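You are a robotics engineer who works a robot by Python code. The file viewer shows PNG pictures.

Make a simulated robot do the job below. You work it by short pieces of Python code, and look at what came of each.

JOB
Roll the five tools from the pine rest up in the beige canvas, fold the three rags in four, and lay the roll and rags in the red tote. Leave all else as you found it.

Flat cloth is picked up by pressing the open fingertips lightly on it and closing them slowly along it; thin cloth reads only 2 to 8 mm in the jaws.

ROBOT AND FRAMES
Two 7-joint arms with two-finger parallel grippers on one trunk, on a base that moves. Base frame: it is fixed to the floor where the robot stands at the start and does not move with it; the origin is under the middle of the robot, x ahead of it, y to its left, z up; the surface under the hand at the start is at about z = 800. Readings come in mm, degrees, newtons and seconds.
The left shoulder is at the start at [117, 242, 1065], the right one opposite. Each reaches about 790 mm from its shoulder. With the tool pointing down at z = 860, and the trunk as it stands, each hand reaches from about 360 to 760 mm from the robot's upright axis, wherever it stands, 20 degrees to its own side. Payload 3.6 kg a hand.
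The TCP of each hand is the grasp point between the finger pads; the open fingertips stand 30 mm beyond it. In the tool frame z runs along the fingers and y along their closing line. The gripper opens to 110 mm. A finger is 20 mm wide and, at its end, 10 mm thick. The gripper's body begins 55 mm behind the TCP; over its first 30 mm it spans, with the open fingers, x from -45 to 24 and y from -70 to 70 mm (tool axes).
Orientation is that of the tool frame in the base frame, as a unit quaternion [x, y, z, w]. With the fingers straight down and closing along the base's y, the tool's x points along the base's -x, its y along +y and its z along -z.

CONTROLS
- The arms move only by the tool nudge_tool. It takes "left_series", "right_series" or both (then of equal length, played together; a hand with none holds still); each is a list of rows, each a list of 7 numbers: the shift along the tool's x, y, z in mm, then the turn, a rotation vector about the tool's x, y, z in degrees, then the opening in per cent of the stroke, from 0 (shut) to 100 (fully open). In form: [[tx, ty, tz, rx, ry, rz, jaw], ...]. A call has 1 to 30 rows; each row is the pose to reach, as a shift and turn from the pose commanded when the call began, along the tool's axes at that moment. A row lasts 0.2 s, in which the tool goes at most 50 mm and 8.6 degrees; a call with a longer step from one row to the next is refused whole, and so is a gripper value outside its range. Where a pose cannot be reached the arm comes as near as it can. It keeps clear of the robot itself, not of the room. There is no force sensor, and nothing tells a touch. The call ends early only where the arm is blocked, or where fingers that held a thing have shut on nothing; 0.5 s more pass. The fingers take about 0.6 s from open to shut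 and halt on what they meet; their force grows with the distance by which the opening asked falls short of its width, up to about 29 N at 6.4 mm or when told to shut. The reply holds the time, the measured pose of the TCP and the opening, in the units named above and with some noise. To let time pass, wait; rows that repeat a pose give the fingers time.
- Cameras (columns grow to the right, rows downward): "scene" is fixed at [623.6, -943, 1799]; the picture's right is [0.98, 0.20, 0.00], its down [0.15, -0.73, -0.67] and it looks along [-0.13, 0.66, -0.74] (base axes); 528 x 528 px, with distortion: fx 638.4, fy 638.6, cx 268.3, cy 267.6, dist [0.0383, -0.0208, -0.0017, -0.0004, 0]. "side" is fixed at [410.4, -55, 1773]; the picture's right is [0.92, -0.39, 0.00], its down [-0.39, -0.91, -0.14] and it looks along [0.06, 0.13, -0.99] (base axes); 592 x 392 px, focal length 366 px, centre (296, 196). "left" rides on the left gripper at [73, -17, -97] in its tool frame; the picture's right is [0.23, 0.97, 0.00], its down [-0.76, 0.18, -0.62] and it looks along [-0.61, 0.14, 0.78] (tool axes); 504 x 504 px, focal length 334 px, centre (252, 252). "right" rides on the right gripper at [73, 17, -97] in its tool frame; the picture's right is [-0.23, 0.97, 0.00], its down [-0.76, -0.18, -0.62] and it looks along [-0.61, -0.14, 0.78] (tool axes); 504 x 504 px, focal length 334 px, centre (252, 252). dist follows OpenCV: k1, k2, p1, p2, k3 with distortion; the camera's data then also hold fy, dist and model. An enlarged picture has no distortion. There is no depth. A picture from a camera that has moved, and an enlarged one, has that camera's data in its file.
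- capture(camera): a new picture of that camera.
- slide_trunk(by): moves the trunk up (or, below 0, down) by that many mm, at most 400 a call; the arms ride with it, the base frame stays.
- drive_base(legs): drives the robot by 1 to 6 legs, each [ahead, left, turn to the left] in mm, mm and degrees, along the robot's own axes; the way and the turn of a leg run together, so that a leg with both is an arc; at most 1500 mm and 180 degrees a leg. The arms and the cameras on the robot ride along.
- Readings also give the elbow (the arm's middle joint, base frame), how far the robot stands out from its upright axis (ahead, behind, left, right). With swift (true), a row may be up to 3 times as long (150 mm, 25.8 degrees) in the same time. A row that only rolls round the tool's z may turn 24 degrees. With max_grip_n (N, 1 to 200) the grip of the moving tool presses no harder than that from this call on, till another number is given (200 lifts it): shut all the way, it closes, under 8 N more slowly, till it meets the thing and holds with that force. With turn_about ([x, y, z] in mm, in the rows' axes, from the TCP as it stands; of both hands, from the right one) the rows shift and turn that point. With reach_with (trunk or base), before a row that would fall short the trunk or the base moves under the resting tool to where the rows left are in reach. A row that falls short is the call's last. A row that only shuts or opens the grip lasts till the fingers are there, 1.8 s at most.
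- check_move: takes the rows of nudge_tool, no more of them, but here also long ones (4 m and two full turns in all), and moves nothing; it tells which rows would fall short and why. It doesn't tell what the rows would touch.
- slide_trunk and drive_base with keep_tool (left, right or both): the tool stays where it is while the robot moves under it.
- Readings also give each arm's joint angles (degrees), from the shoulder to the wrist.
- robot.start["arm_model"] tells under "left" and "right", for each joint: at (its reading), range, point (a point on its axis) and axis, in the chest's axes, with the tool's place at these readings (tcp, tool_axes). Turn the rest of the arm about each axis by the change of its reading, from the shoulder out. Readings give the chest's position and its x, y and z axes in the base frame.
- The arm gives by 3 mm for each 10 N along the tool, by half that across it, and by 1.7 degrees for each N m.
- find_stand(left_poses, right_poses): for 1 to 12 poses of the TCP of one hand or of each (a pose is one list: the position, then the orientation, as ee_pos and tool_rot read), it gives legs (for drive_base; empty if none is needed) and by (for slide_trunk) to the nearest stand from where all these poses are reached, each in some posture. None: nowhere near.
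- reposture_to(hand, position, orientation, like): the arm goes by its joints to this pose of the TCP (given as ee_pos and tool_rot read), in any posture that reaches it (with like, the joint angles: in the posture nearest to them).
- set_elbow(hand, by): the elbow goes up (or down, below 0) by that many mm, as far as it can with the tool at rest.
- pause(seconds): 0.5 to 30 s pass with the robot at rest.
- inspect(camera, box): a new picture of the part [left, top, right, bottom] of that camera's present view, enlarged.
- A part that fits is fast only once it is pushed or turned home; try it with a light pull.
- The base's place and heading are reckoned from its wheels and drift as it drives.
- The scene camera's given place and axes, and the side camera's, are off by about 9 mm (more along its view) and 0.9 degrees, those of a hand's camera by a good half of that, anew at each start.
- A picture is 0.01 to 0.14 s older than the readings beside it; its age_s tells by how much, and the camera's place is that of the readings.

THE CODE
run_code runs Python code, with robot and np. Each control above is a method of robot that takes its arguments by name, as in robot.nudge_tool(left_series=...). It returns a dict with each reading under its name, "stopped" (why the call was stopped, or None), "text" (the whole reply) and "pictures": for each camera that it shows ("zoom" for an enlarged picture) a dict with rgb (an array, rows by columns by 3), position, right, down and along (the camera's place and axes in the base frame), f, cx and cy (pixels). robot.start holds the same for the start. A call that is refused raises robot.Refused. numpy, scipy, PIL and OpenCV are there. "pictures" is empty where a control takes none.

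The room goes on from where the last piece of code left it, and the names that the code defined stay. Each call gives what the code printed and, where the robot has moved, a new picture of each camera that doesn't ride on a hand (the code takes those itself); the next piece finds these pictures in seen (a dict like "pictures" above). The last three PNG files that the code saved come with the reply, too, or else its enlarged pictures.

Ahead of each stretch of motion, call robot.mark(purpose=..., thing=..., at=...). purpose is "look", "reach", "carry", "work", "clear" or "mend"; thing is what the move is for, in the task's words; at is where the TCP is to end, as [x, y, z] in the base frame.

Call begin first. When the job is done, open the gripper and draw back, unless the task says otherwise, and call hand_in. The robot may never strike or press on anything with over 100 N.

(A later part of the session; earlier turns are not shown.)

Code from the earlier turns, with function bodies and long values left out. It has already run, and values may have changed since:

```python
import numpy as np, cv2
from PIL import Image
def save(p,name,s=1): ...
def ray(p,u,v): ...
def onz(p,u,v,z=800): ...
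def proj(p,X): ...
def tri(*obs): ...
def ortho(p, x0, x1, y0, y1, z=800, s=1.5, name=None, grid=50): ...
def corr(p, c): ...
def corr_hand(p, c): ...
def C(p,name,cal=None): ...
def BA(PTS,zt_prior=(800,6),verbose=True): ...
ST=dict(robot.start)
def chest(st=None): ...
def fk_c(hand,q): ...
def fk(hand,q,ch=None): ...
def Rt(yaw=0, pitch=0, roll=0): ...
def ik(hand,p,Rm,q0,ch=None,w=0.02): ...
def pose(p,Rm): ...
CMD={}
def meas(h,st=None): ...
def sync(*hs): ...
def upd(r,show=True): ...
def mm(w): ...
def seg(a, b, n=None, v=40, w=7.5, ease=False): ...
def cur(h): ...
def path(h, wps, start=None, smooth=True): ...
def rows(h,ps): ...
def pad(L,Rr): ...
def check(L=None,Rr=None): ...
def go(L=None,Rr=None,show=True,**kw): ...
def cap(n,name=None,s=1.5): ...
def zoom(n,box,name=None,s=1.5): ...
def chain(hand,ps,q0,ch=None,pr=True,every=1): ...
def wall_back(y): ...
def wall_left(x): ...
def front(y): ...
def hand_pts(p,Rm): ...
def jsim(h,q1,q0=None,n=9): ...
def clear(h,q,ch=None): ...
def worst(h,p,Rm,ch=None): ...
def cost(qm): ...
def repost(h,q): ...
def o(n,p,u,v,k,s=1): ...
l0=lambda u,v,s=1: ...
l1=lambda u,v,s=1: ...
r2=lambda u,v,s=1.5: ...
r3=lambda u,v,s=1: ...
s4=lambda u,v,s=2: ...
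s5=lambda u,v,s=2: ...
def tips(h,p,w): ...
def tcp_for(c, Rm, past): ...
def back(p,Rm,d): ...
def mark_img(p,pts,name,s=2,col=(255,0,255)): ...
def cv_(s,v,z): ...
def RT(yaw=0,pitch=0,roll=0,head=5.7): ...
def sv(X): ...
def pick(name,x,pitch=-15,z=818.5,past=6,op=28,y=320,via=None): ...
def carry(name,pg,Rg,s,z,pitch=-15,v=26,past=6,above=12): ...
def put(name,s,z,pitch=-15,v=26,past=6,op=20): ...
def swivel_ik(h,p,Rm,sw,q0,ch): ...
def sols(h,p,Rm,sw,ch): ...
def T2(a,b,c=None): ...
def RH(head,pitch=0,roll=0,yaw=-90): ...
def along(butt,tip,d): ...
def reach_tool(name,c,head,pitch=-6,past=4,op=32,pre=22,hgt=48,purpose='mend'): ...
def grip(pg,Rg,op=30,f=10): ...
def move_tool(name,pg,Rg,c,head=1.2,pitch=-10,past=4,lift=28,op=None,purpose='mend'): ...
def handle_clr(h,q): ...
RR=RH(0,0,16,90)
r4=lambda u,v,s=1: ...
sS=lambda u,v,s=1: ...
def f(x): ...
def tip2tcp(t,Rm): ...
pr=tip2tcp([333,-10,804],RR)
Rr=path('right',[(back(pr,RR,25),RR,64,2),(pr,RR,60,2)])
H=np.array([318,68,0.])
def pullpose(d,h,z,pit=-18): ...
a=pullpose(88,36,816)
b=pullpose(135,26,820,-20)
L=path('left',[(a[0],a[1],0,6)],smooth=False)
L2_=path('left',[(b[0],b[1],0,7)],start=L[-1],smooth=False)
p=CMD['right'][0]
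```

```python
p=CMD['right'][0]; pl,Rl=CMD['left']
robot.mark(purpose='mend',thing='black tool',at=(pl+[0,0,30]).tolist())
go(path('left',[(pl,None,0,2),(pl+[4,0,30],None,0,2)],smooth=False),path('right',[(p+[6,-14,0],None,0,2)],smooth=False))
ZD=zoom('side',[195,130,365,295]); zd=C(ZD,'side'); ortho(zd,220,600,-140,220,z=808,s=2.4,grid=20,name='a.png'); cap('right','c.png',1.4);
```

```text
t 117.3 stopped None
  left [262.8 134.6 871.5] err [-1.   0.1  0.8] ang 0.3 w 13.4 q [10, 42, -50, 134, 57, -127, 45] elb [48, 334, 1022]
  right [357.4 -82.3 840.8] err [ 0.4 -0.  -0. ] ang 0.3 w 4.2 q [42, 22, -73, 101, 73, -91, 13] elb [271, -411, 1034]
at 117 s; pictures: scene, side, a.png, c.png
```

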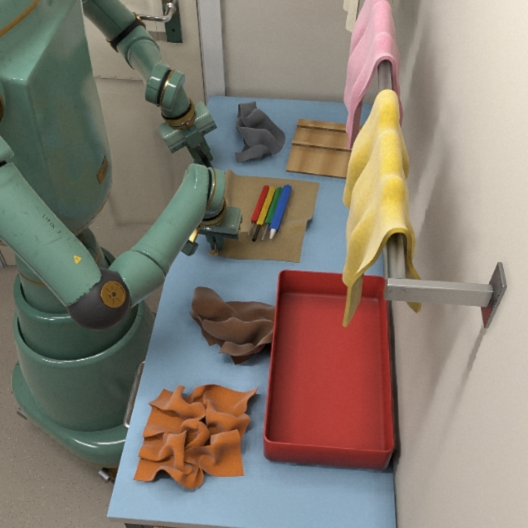

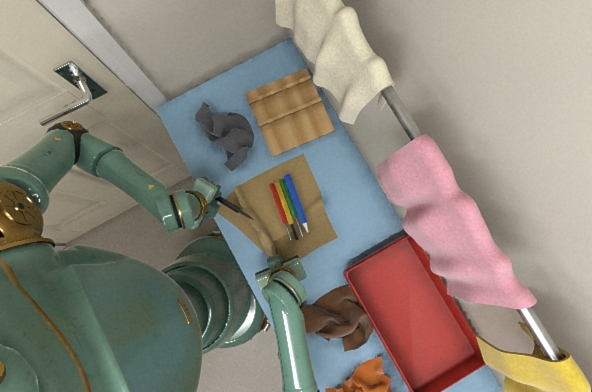

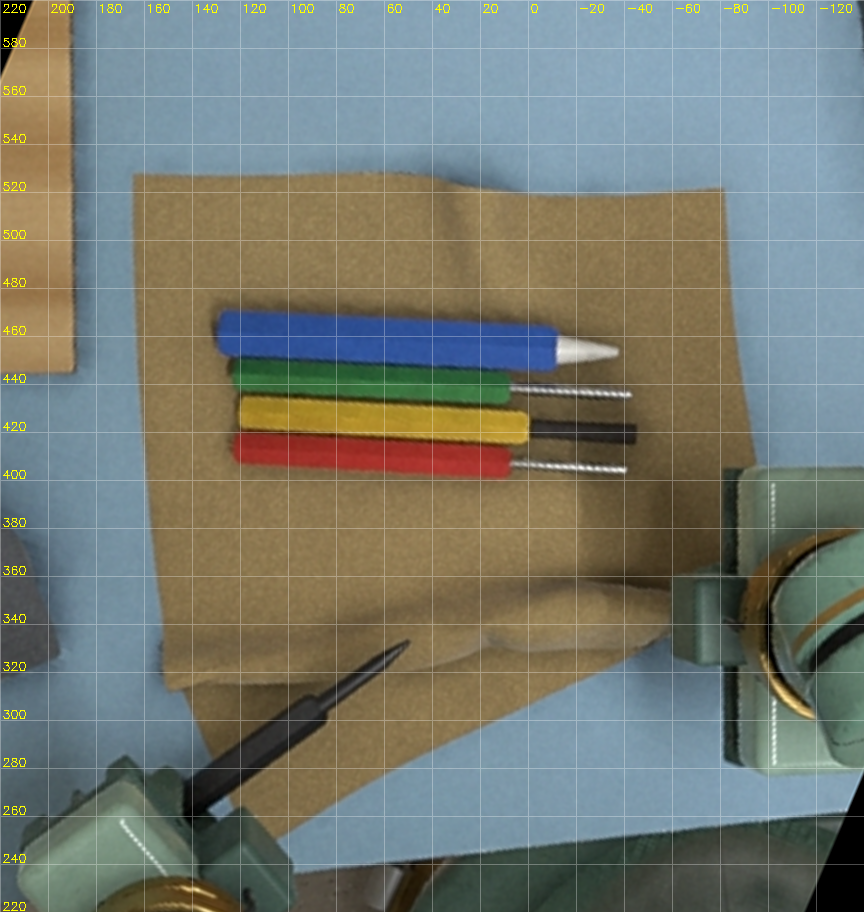

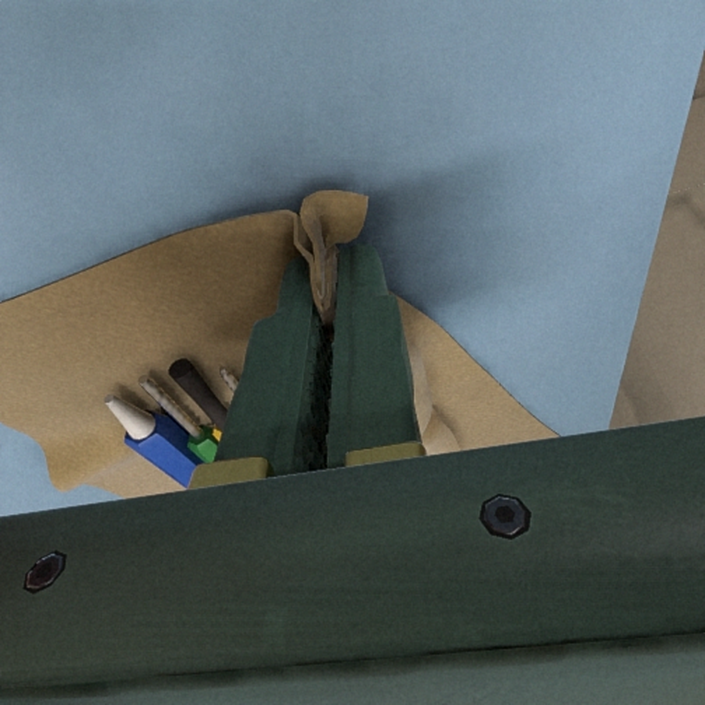

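```python
Rp=RH(-2.3,-22); pp=tcp_for([399,82,816.5],Rp,4)
robot.mark(purpose='mend',thing='black tool',at=pp.tolist())
p=CMD['right'][0]
L=path('left',[(pp+[-12,6,34],Rp,0,6),(pp+[0,0,8],Rp,0,1)]); L+=path('left',[(pp,Rp,0,1)],start=L[-1],smooth=False)
Rr=path('right',[(p,None,50,3),(p+[-8,-12,45],None,50,3)],smooth=False)
go(L,Rr,show=False)
go(path('left',[(pp,Rp,20,2),(back(pp,Rp,26),Rp,24,1),(back(pp,Rp,50)+[-10,15,0],Rp,40,1)],smooth=False))
ZS=zoom('scene',[180,150,340,280],'a.png',1.8); RC5=cap('right','c.png',1.8); LC11=cap('left','b.png',1.6)
```

```text
t 120.7 stopped None
  left [359.9  97.9 887.3] err [-0.7 -0.2  0.3] ang 0.2 w 39.7 q [28, 40, -57, 124, 57, -104, -2] elb [121, 336, 1042]
  right [349.4 -94.8 886.3] err [ 0.4 -0.5  0.5] ang 0.3 w 50.2 q [46, 26, -73, 111, 79, -98, 21] elb [283, -429, 1051]
at 121 s; pictures: scene, side, a.png, c.png, b.png
```

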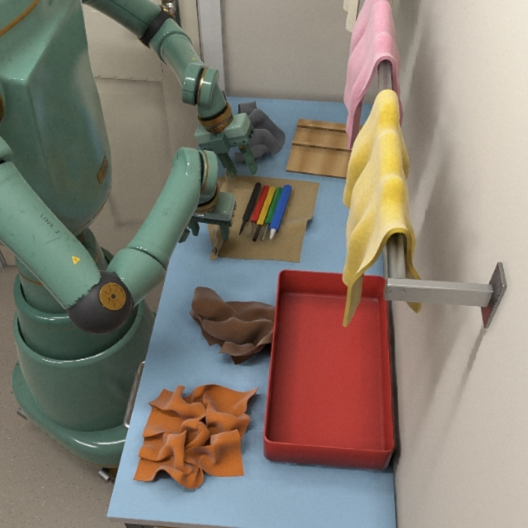

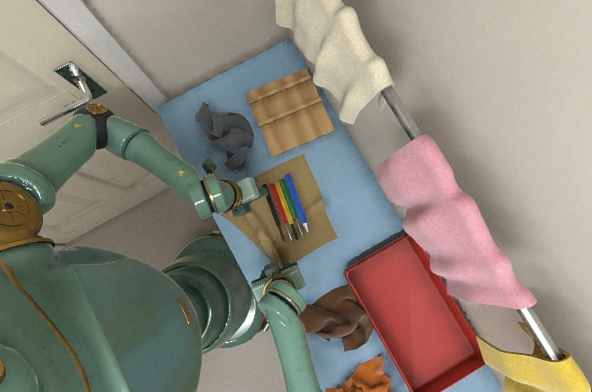

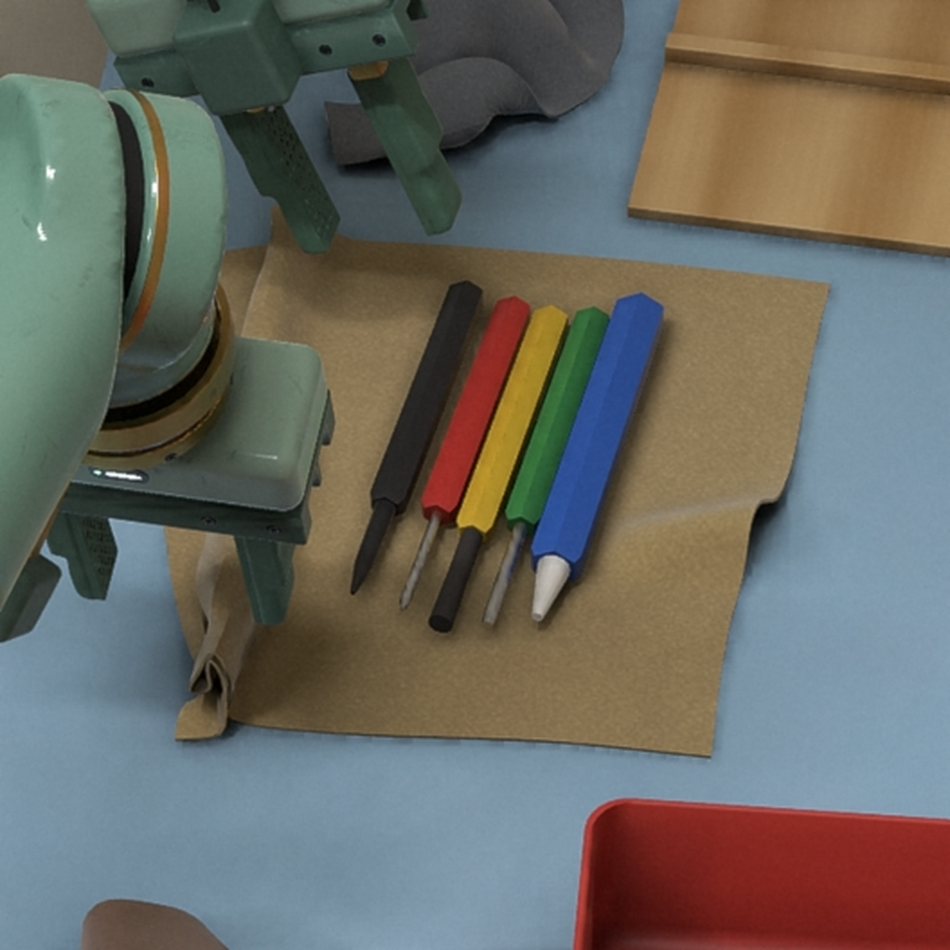

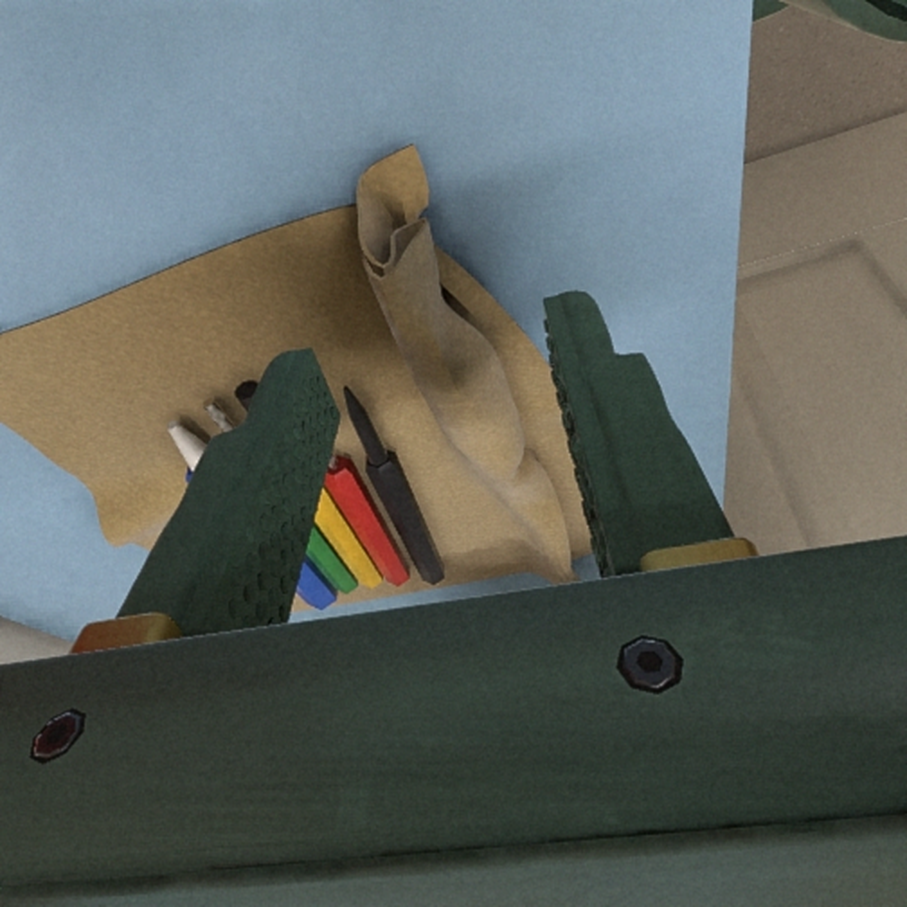

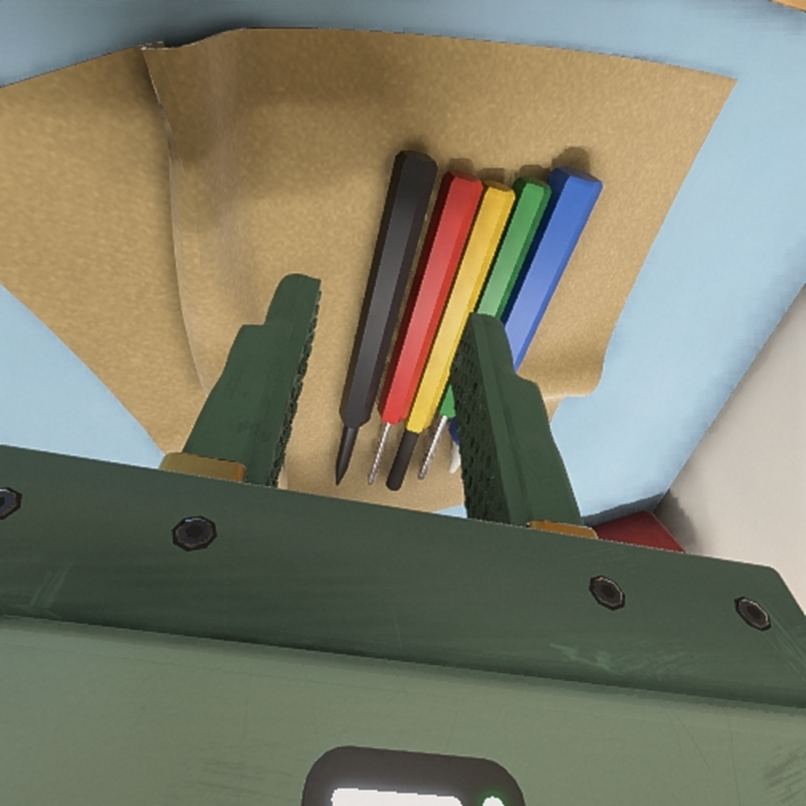

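```python
ZR=zoom('right',[170,60,330,220],'a.png',1.8); ZS2=zoom('scene',[200,230,240,270],'b.png',1.6)
R5=C(RC5,'right'); ortho(R5,230,420,-140,60,z=801,s=4,grid=20,name='c.png');
```

```text
at 121 s; pictures: a.png, b.png, c.png
```

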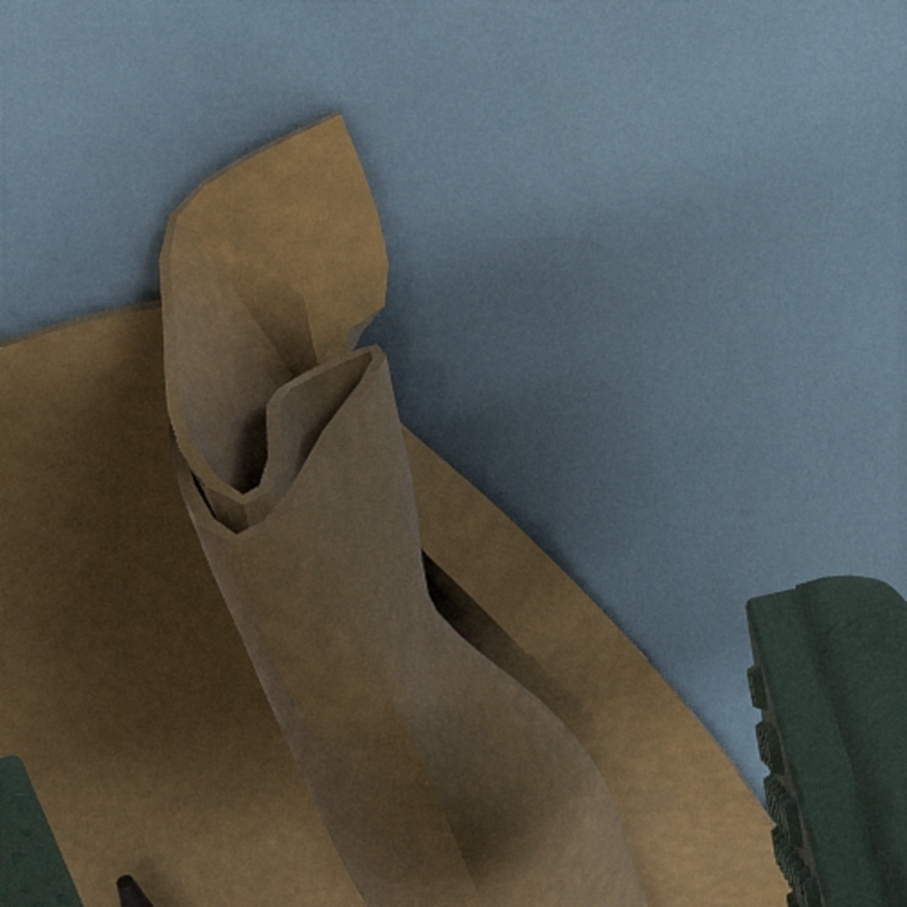

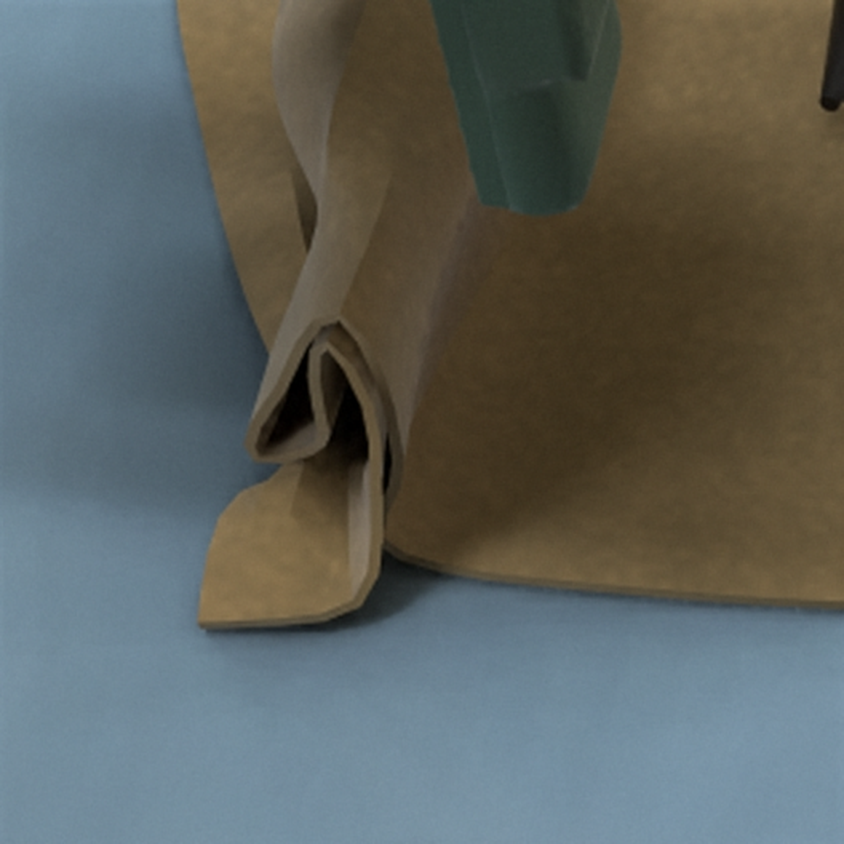

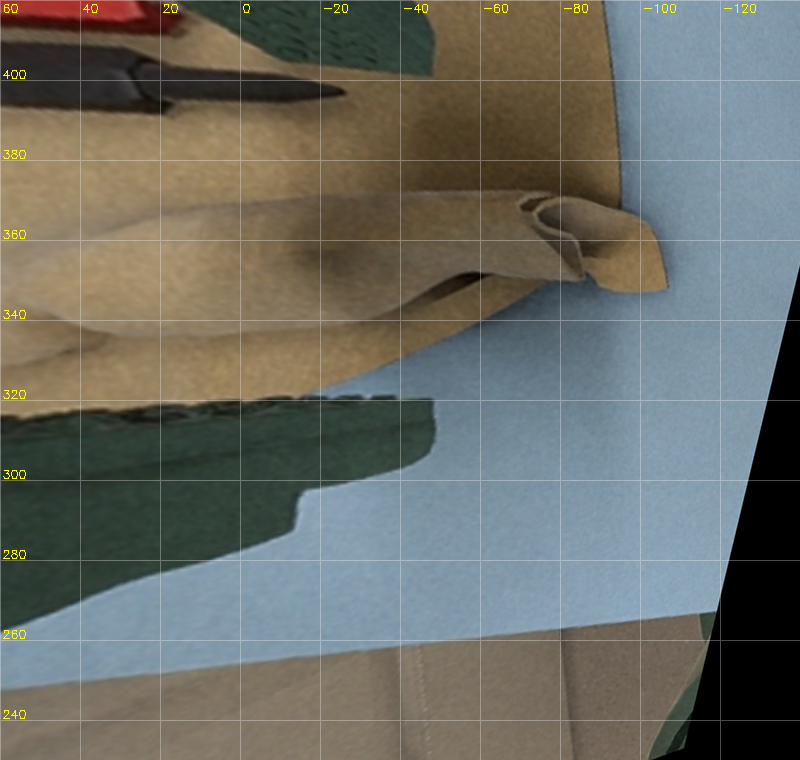

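```python
R5=C(RC5,'right'); print([onz(R5,u/1.8,v/1.8,801) for u,v in[(445,252),(500,305),(545,360)]])
RP=RH(24,-4,4,90); n_=np.array([np.cos(np.radians(24)),np.sin(np.radians(24)),0])
edge=np.array([312.5,6,0]); t=edge+n_*3+[0,0,798.5]
pr=tip2tcp(t,RP)
robot.mark(purpose='mend',thing='near edge of the beige canvas',at=pr.tolist())
Rr=path('right',[(pr+[0,-25,48],RP,26,4),(pr+[0,0,22],RP,26,2),(pr+[0,0,12],RP,26,1)])
L=path('left',[([505,110,880],RH(0,0,-5),40,4)])
check(L,Rr); go(L,Rr)
p=C(cap('right'),'right'); mark_img(p,[edge+[0,0,801],edge+n_*16+[0,0,801],edge-n_*10+[0,0,799]],'a.png')
```

```text
[array([347.2, -73.4, 801. ]), array([334.3, -49. , 801. ]), array([322.3, -19.1, 801. ])]
check: every row is in reach
t 122.6 stopped None
  left [504.2 110.4 880.3] err [-0.8  0.4  0.3] ang 0.1 w 39.7 q [52, 21, -53, 72, 87, -109, -24] elb [245, 256, 1078]
  right [314.4   4.6 840.8] err [0.2 0.1 0.4] ang 0.3 w 26.9 q [48, 2, -84, 90, 74, -105, 9] elb [287, -302, 1041]
at 123 s; pictures: scene, side, a.png
```

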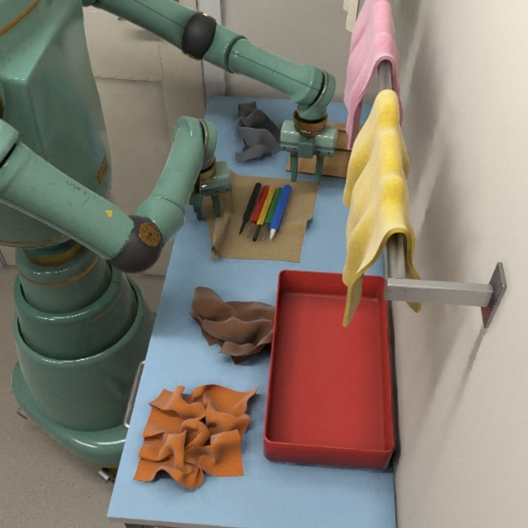

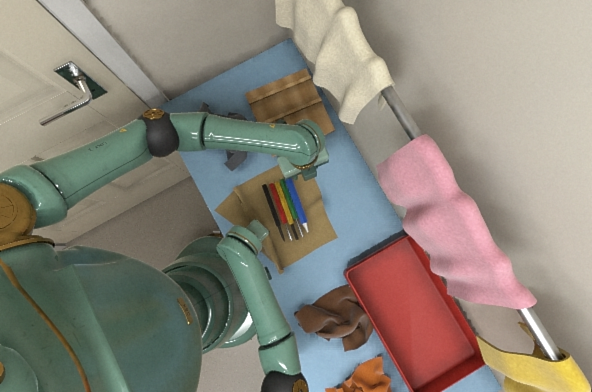

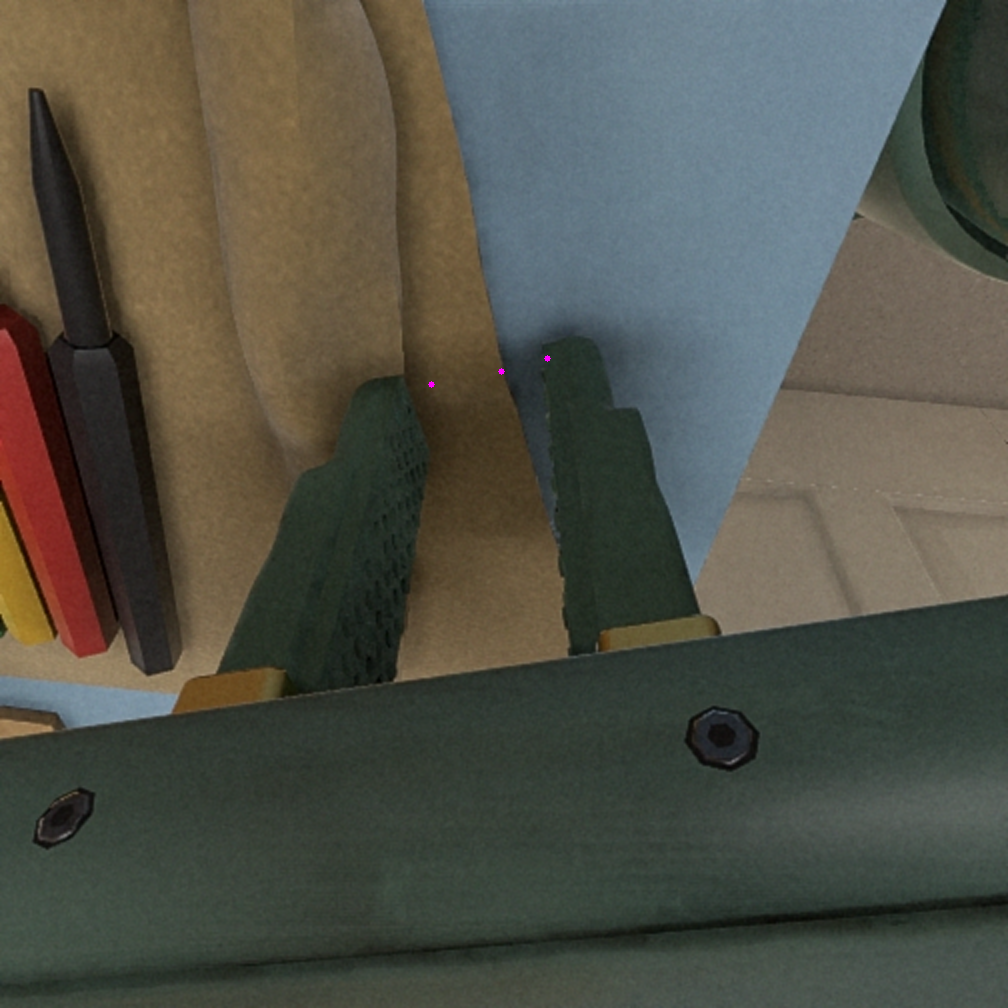

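```python
go(None,path('right',[(pr-n_*6+[0,0,6],RP,26,1),(pr-n_*1+[0,0,3],RP,26,1),(pr+[0,0,-0.5],RP,26,1)],smooth=False))
p=CMD['right'][0]
go(None,path('right',[(p+n_*8,RP,0,6)],smooth=False),max_grip_n=15)
cap('right','a.png',1.8);
```

```text
t 123.5 stopped None
  left [503.3 109.5 881. ] err [-1.7 -0.5  1. ] ang 0.1 w 39.7 q [52, 21, -53, 72, 87, -109, -24] elb [245, 256, 1078]
  right [312.2   2.8 833.3] err [-2.  -1.7  5.4] ang 0.6 w 27.8 q [47, 2, -84, 88, 74, -104, 8] elb [284, -301, 1039]
t 125.0 stopped None
  left [503.8 110.3 880.6] err [-1.2  0.3  0.6] ang 0.1 w 39.7 q [52, 21, -53, 72, 87, -109, -24] elb [245, 256, 1077]
  right [321.4   6.9 833.1] err [-0.1 -0.8  5.2] ang 0.4 w 1.9 q [48, 2, -84, 87, 73, -103, 6] elb [286, -297, 1041]
at 125 s; pictures: scene, side, a.png
```

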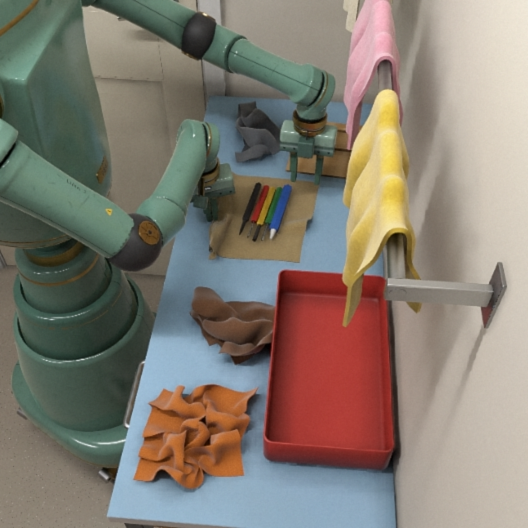

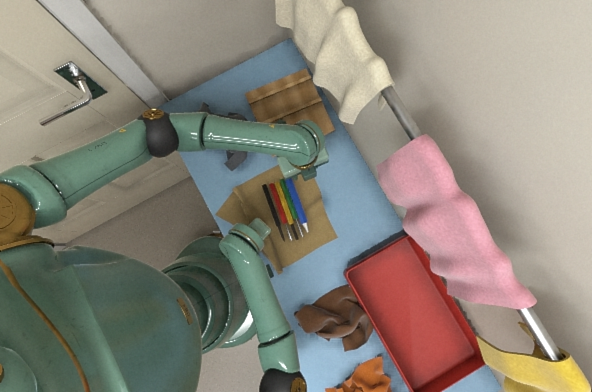

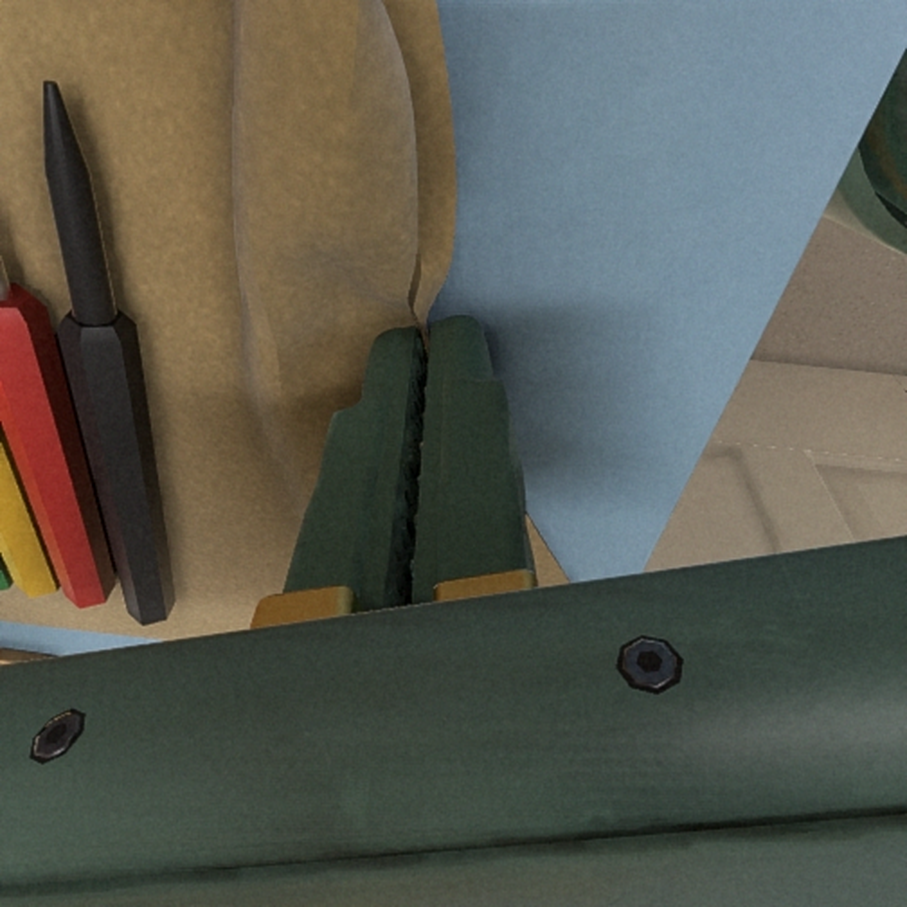

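```python
p=CMD['right'][0]
R1=RH(14,10,6,90); R2=RH(4,22,8,90)
robot.mark(purpose='mend',thing='near edge of the beige canvas',at=tip2tcp([222,-8,812],R2).tolist())
A=path('right',[(p+[-3,0,12],RP,0,1),(tip2tcp([270,-4,818],R1),R1,0,4)],smooth=False)
B=path('right',[(tip2tcp([222,-8,812],R2),R2,0,4)],start=A[-1],smooth=False)
check(None,A+B); go(None,A)
cap('right','a.png',1.6); zoom('side',[195,130,365,295],'b.png',1.8);
```

```text
check: every row is in reach
t 126.4 stopped None
  left [504.3 110.4 880.3] err [-0.7  0.4  0.3] ang 0.1 w 39.7 q [52, 21, -53, 72, 87, -109, -24] elb [245, 256, 1078]
  right [275.7  -6.9 848.1] err [-0.1 -1.2  0.7] ang 0.3 w 1.9 q [47, 3, -82, 91, 89, -110, 20] elb [285, -306, 1039]
at 127 s; pictures: scene, side, a.png, b.png
```

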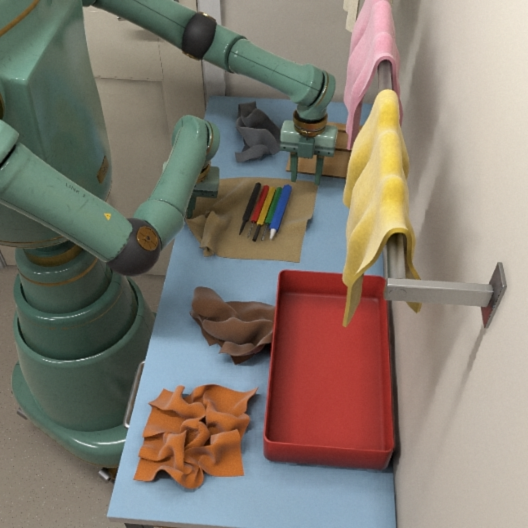

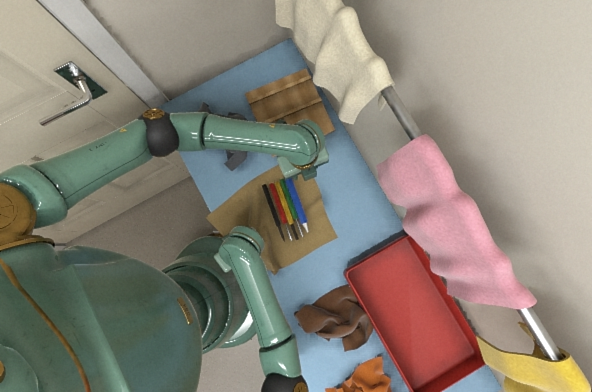

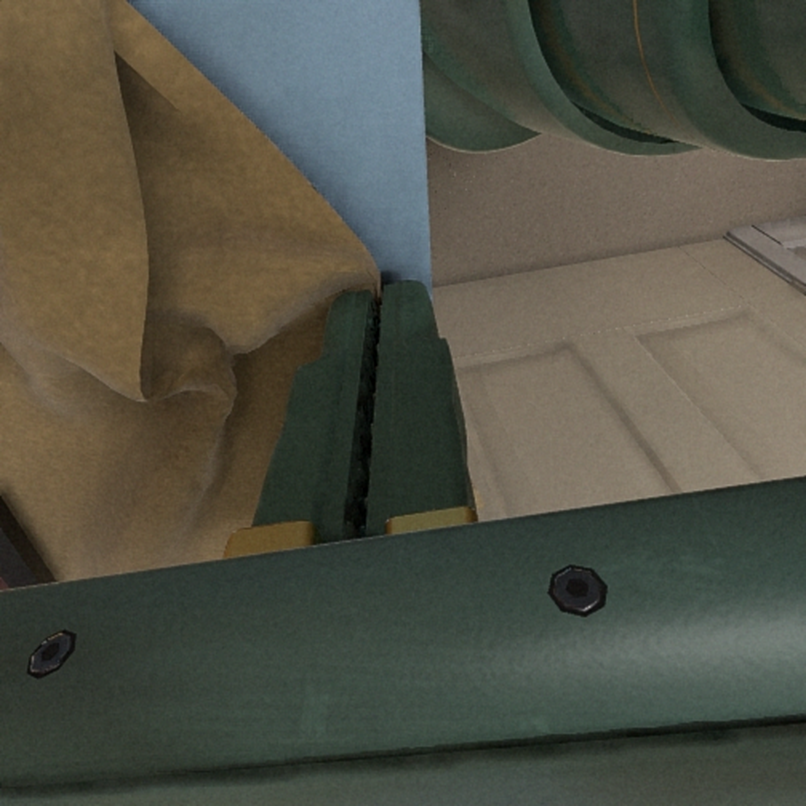

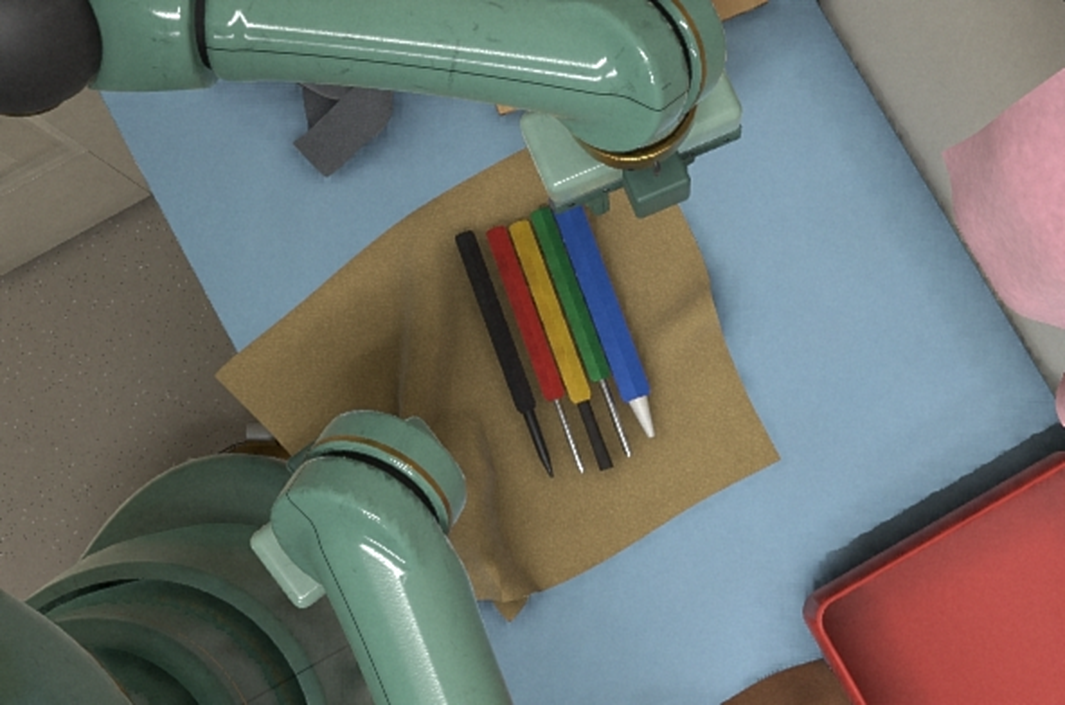

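```python
zoom('right',[40,150,220,330],'a.png',1.8); zoom('scene',[180,185,260,265],'b.png',1.7); cap('left','c.png',1.4);
```

```text
at 127 s; pictures: a.png, b.png, c.png
```

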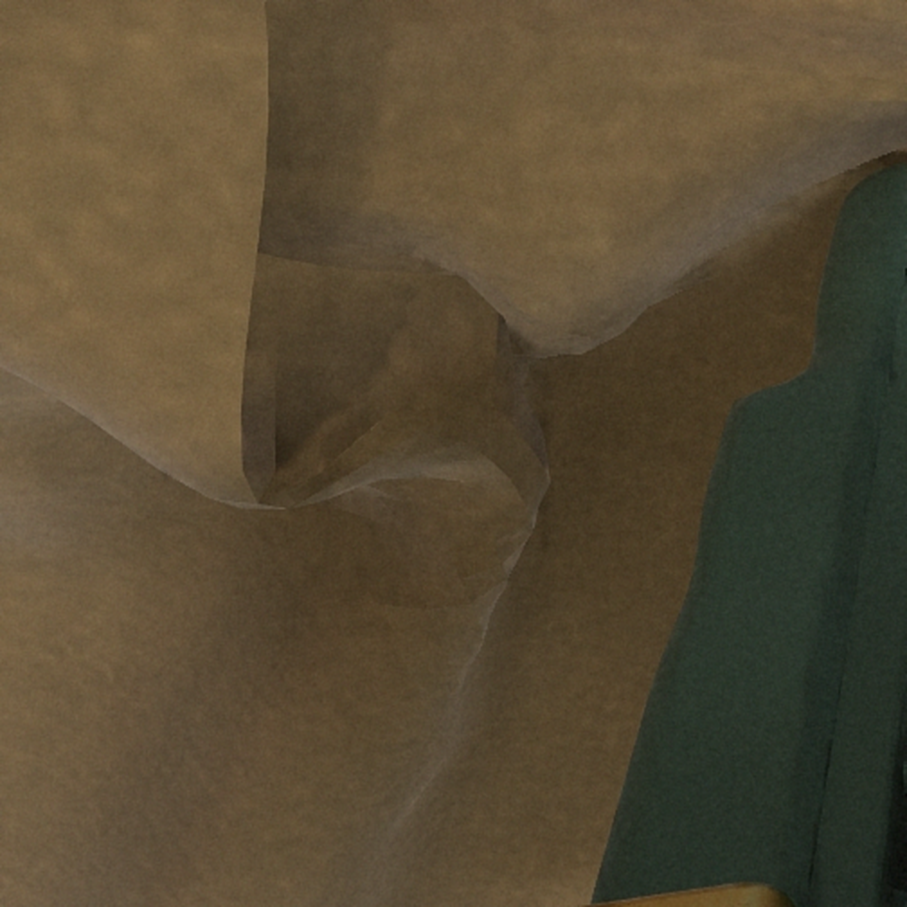

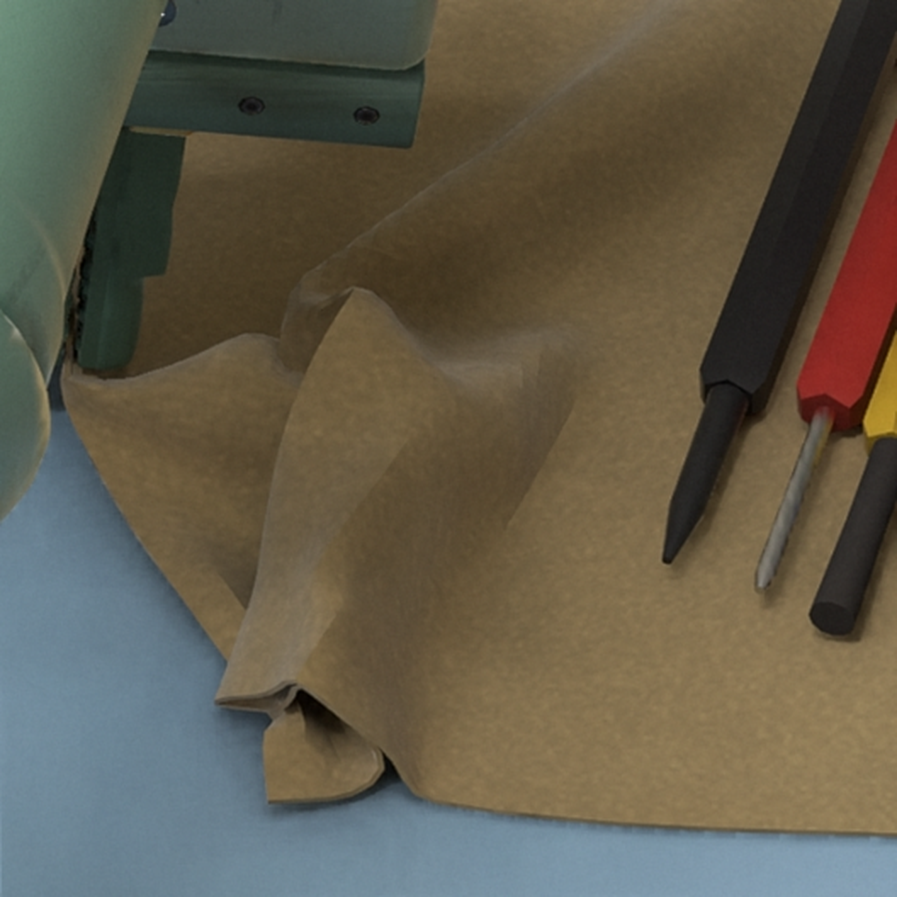

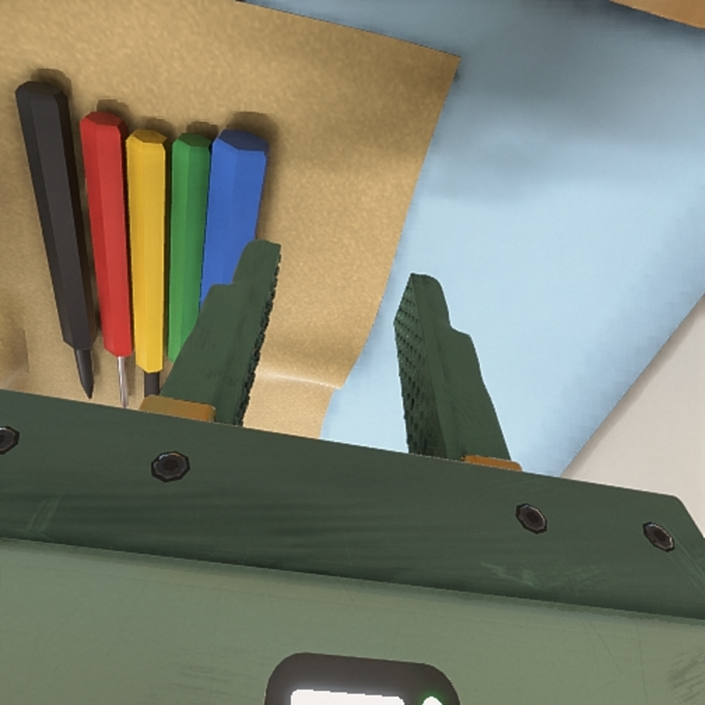

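```python
go(None,B)
cap('right','a.png',1.6); zoom('scene',[170,160,330,280],'b.png',1.8);
```

```text
t 127.8 stopped None
  left [504.3 110.3 880.3] err [-0.7  0.3  0.3] ang 0.1 w 39.7 q [52, 21, -53, 72, 87, -109, -24] elb [245, 256, 1077]
  right [234.2 -11.2 840.1] err [ 0.7 -0.1  0.6] ang 0.4 w 1.9 q [43, 5, -81, 91, 95, -107, 24] elb [271, -317, 1025]
at 128 s; pictures: scene, side, a.png, b.png
```

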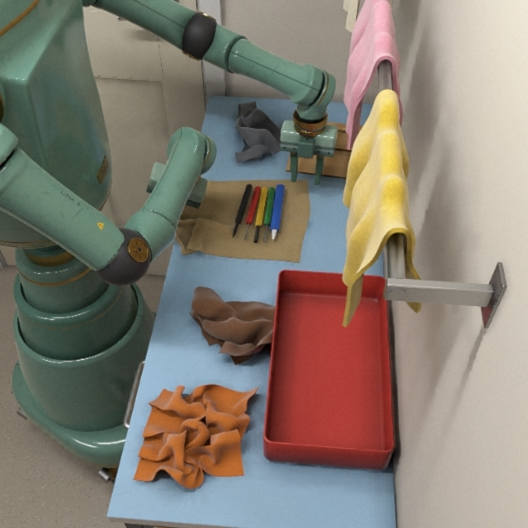

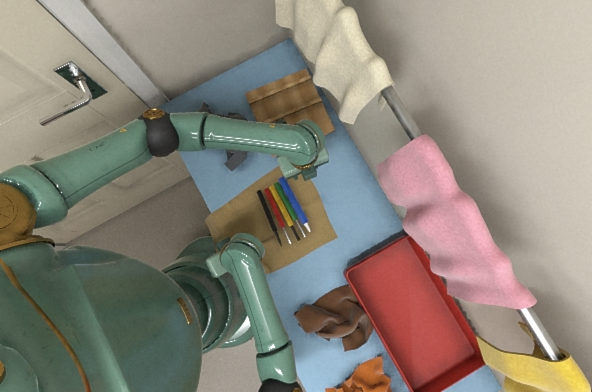

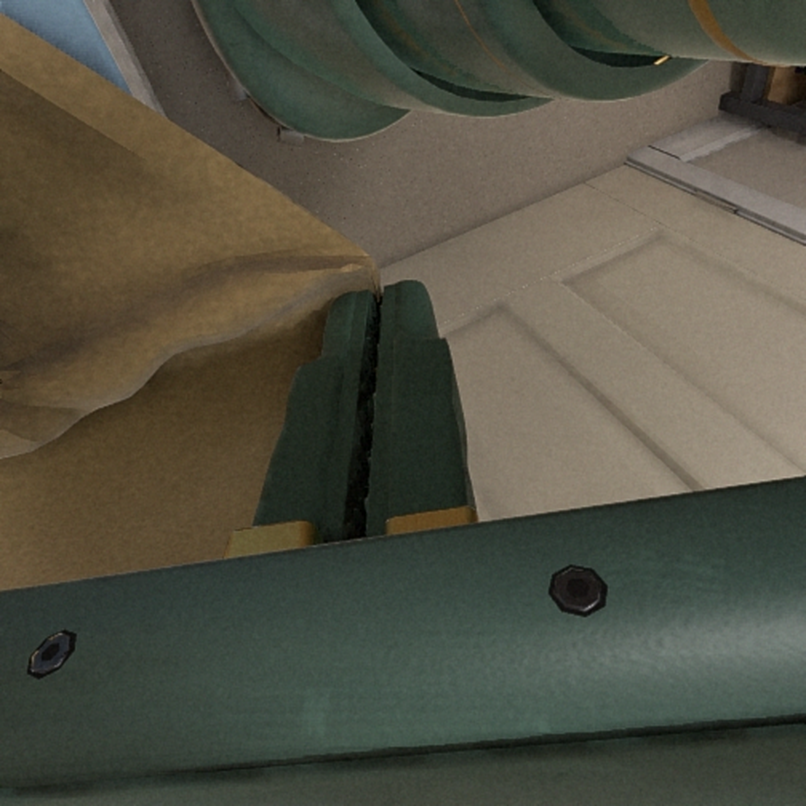

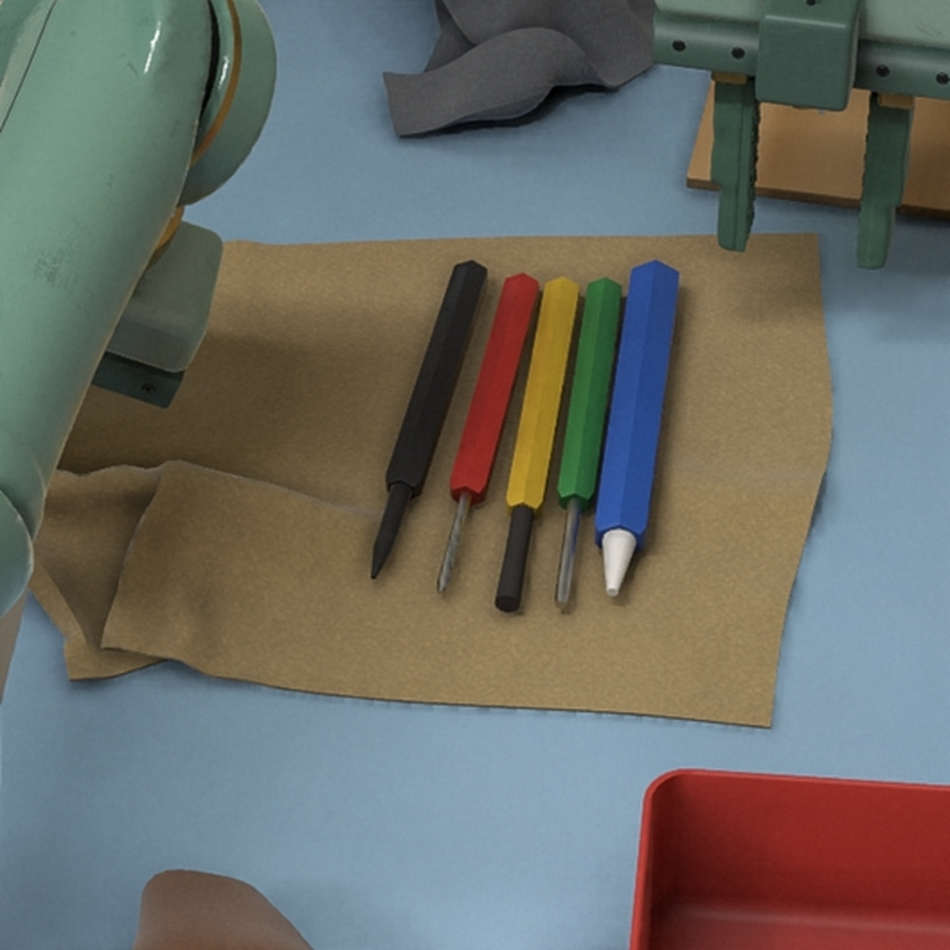

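```python
ZS=zoom('scene',[160,150,330,280]); ZD=zoom('side',[190,140,360,295]); zs=C(ZS,'scene'); zd=C(ZD,'side')
a=ortho(zd,180,560,-140,200,z=802,s=2.2,grid=20); b=ortho(zs,180,560,-140,200,z=802,s=2.2,grid=20)
Image.fromarray(np.hstack([a,b])).save('a.png')
zoom('scene',[172,215,222,265],'b.png',1.7);
```

```text
at 128 s; pictures: a.png, b.png
```

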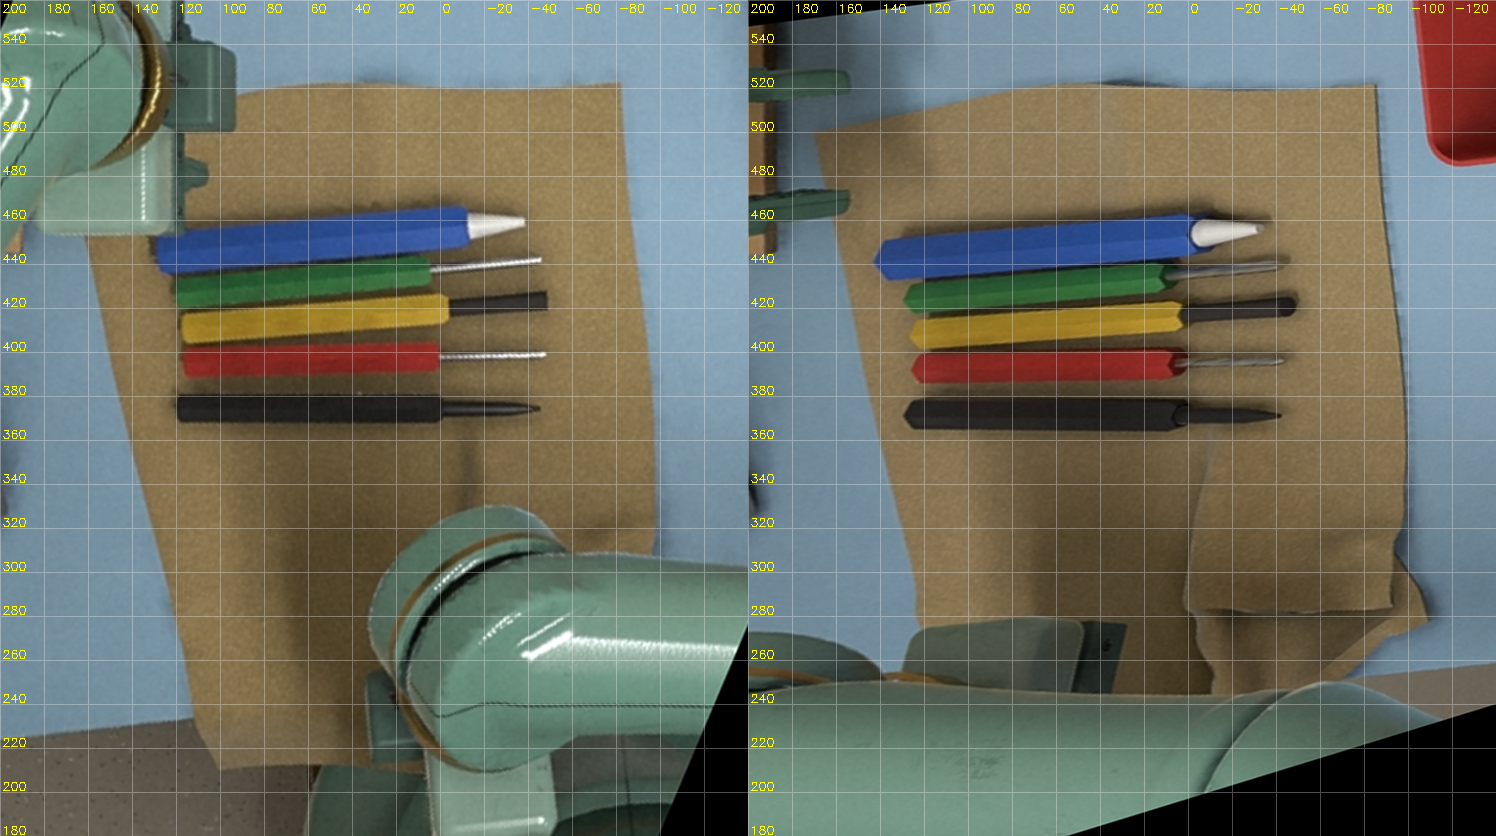

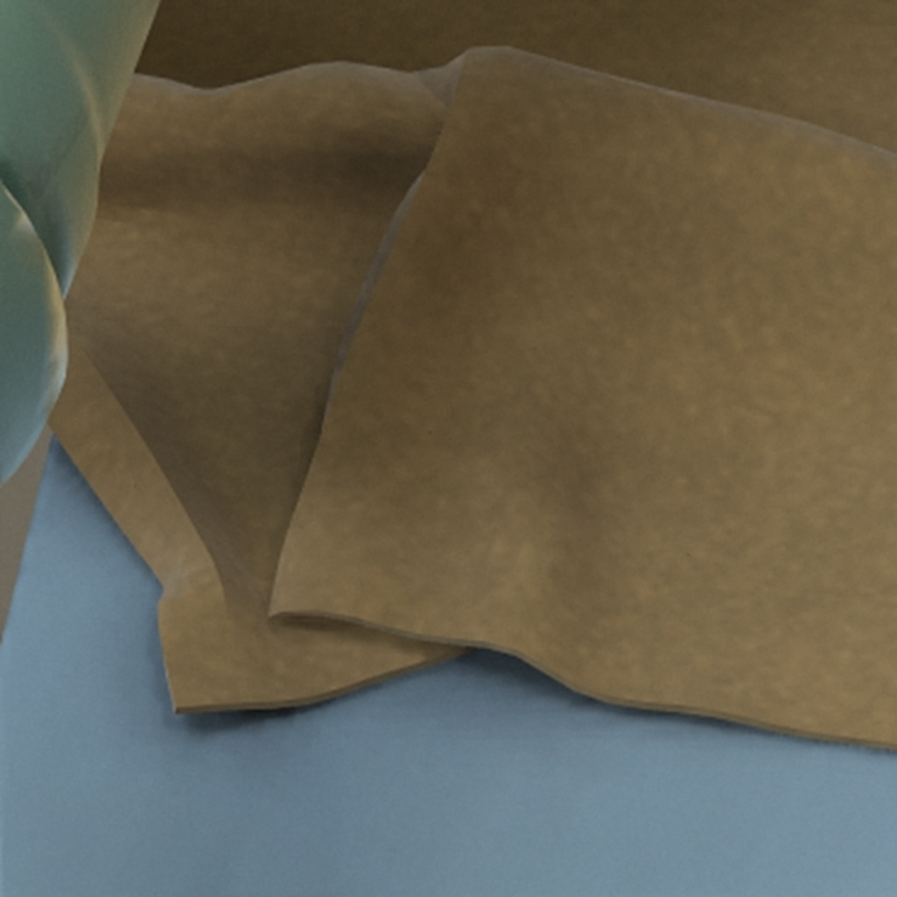

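```python
p,Rm=CMD['right']; RP=RH(5,-3,3,90)
robot.mark(purpose='mend',thing='right corner of the beige canvas',at=[292,-98,832])
go(None,path('right',[(p+[-3,0,0],None,26,2),(p+[2,-8,28],None,28,1),([290,-98,862],RP,28,4)],smooth=False))
RC6=cap('right','a.png',1.8); R6=C(RC6,'right'); ortho(R6,230,380,-150,20,z=802,s=4,grid=20,name='b.png');
```

```text
t 129.7 stopped None
  left [504.3 110.3 880.2] err [-0.7  0.3  0.2] ang 0.1 w 39.7 q [52, 21, -53, 72, 87, -109, -24] elb [245, 256, 1077]
  right [290.4 -98.5 862.4] err [ 0.4 -0.5  0.4] ang 0.6 w 28.8 q [47, 20, -85, 114, 78, -113, 36] elb [287, -400, 1045]
at 130 s; pictures: scene, side, a.png, b.png
```

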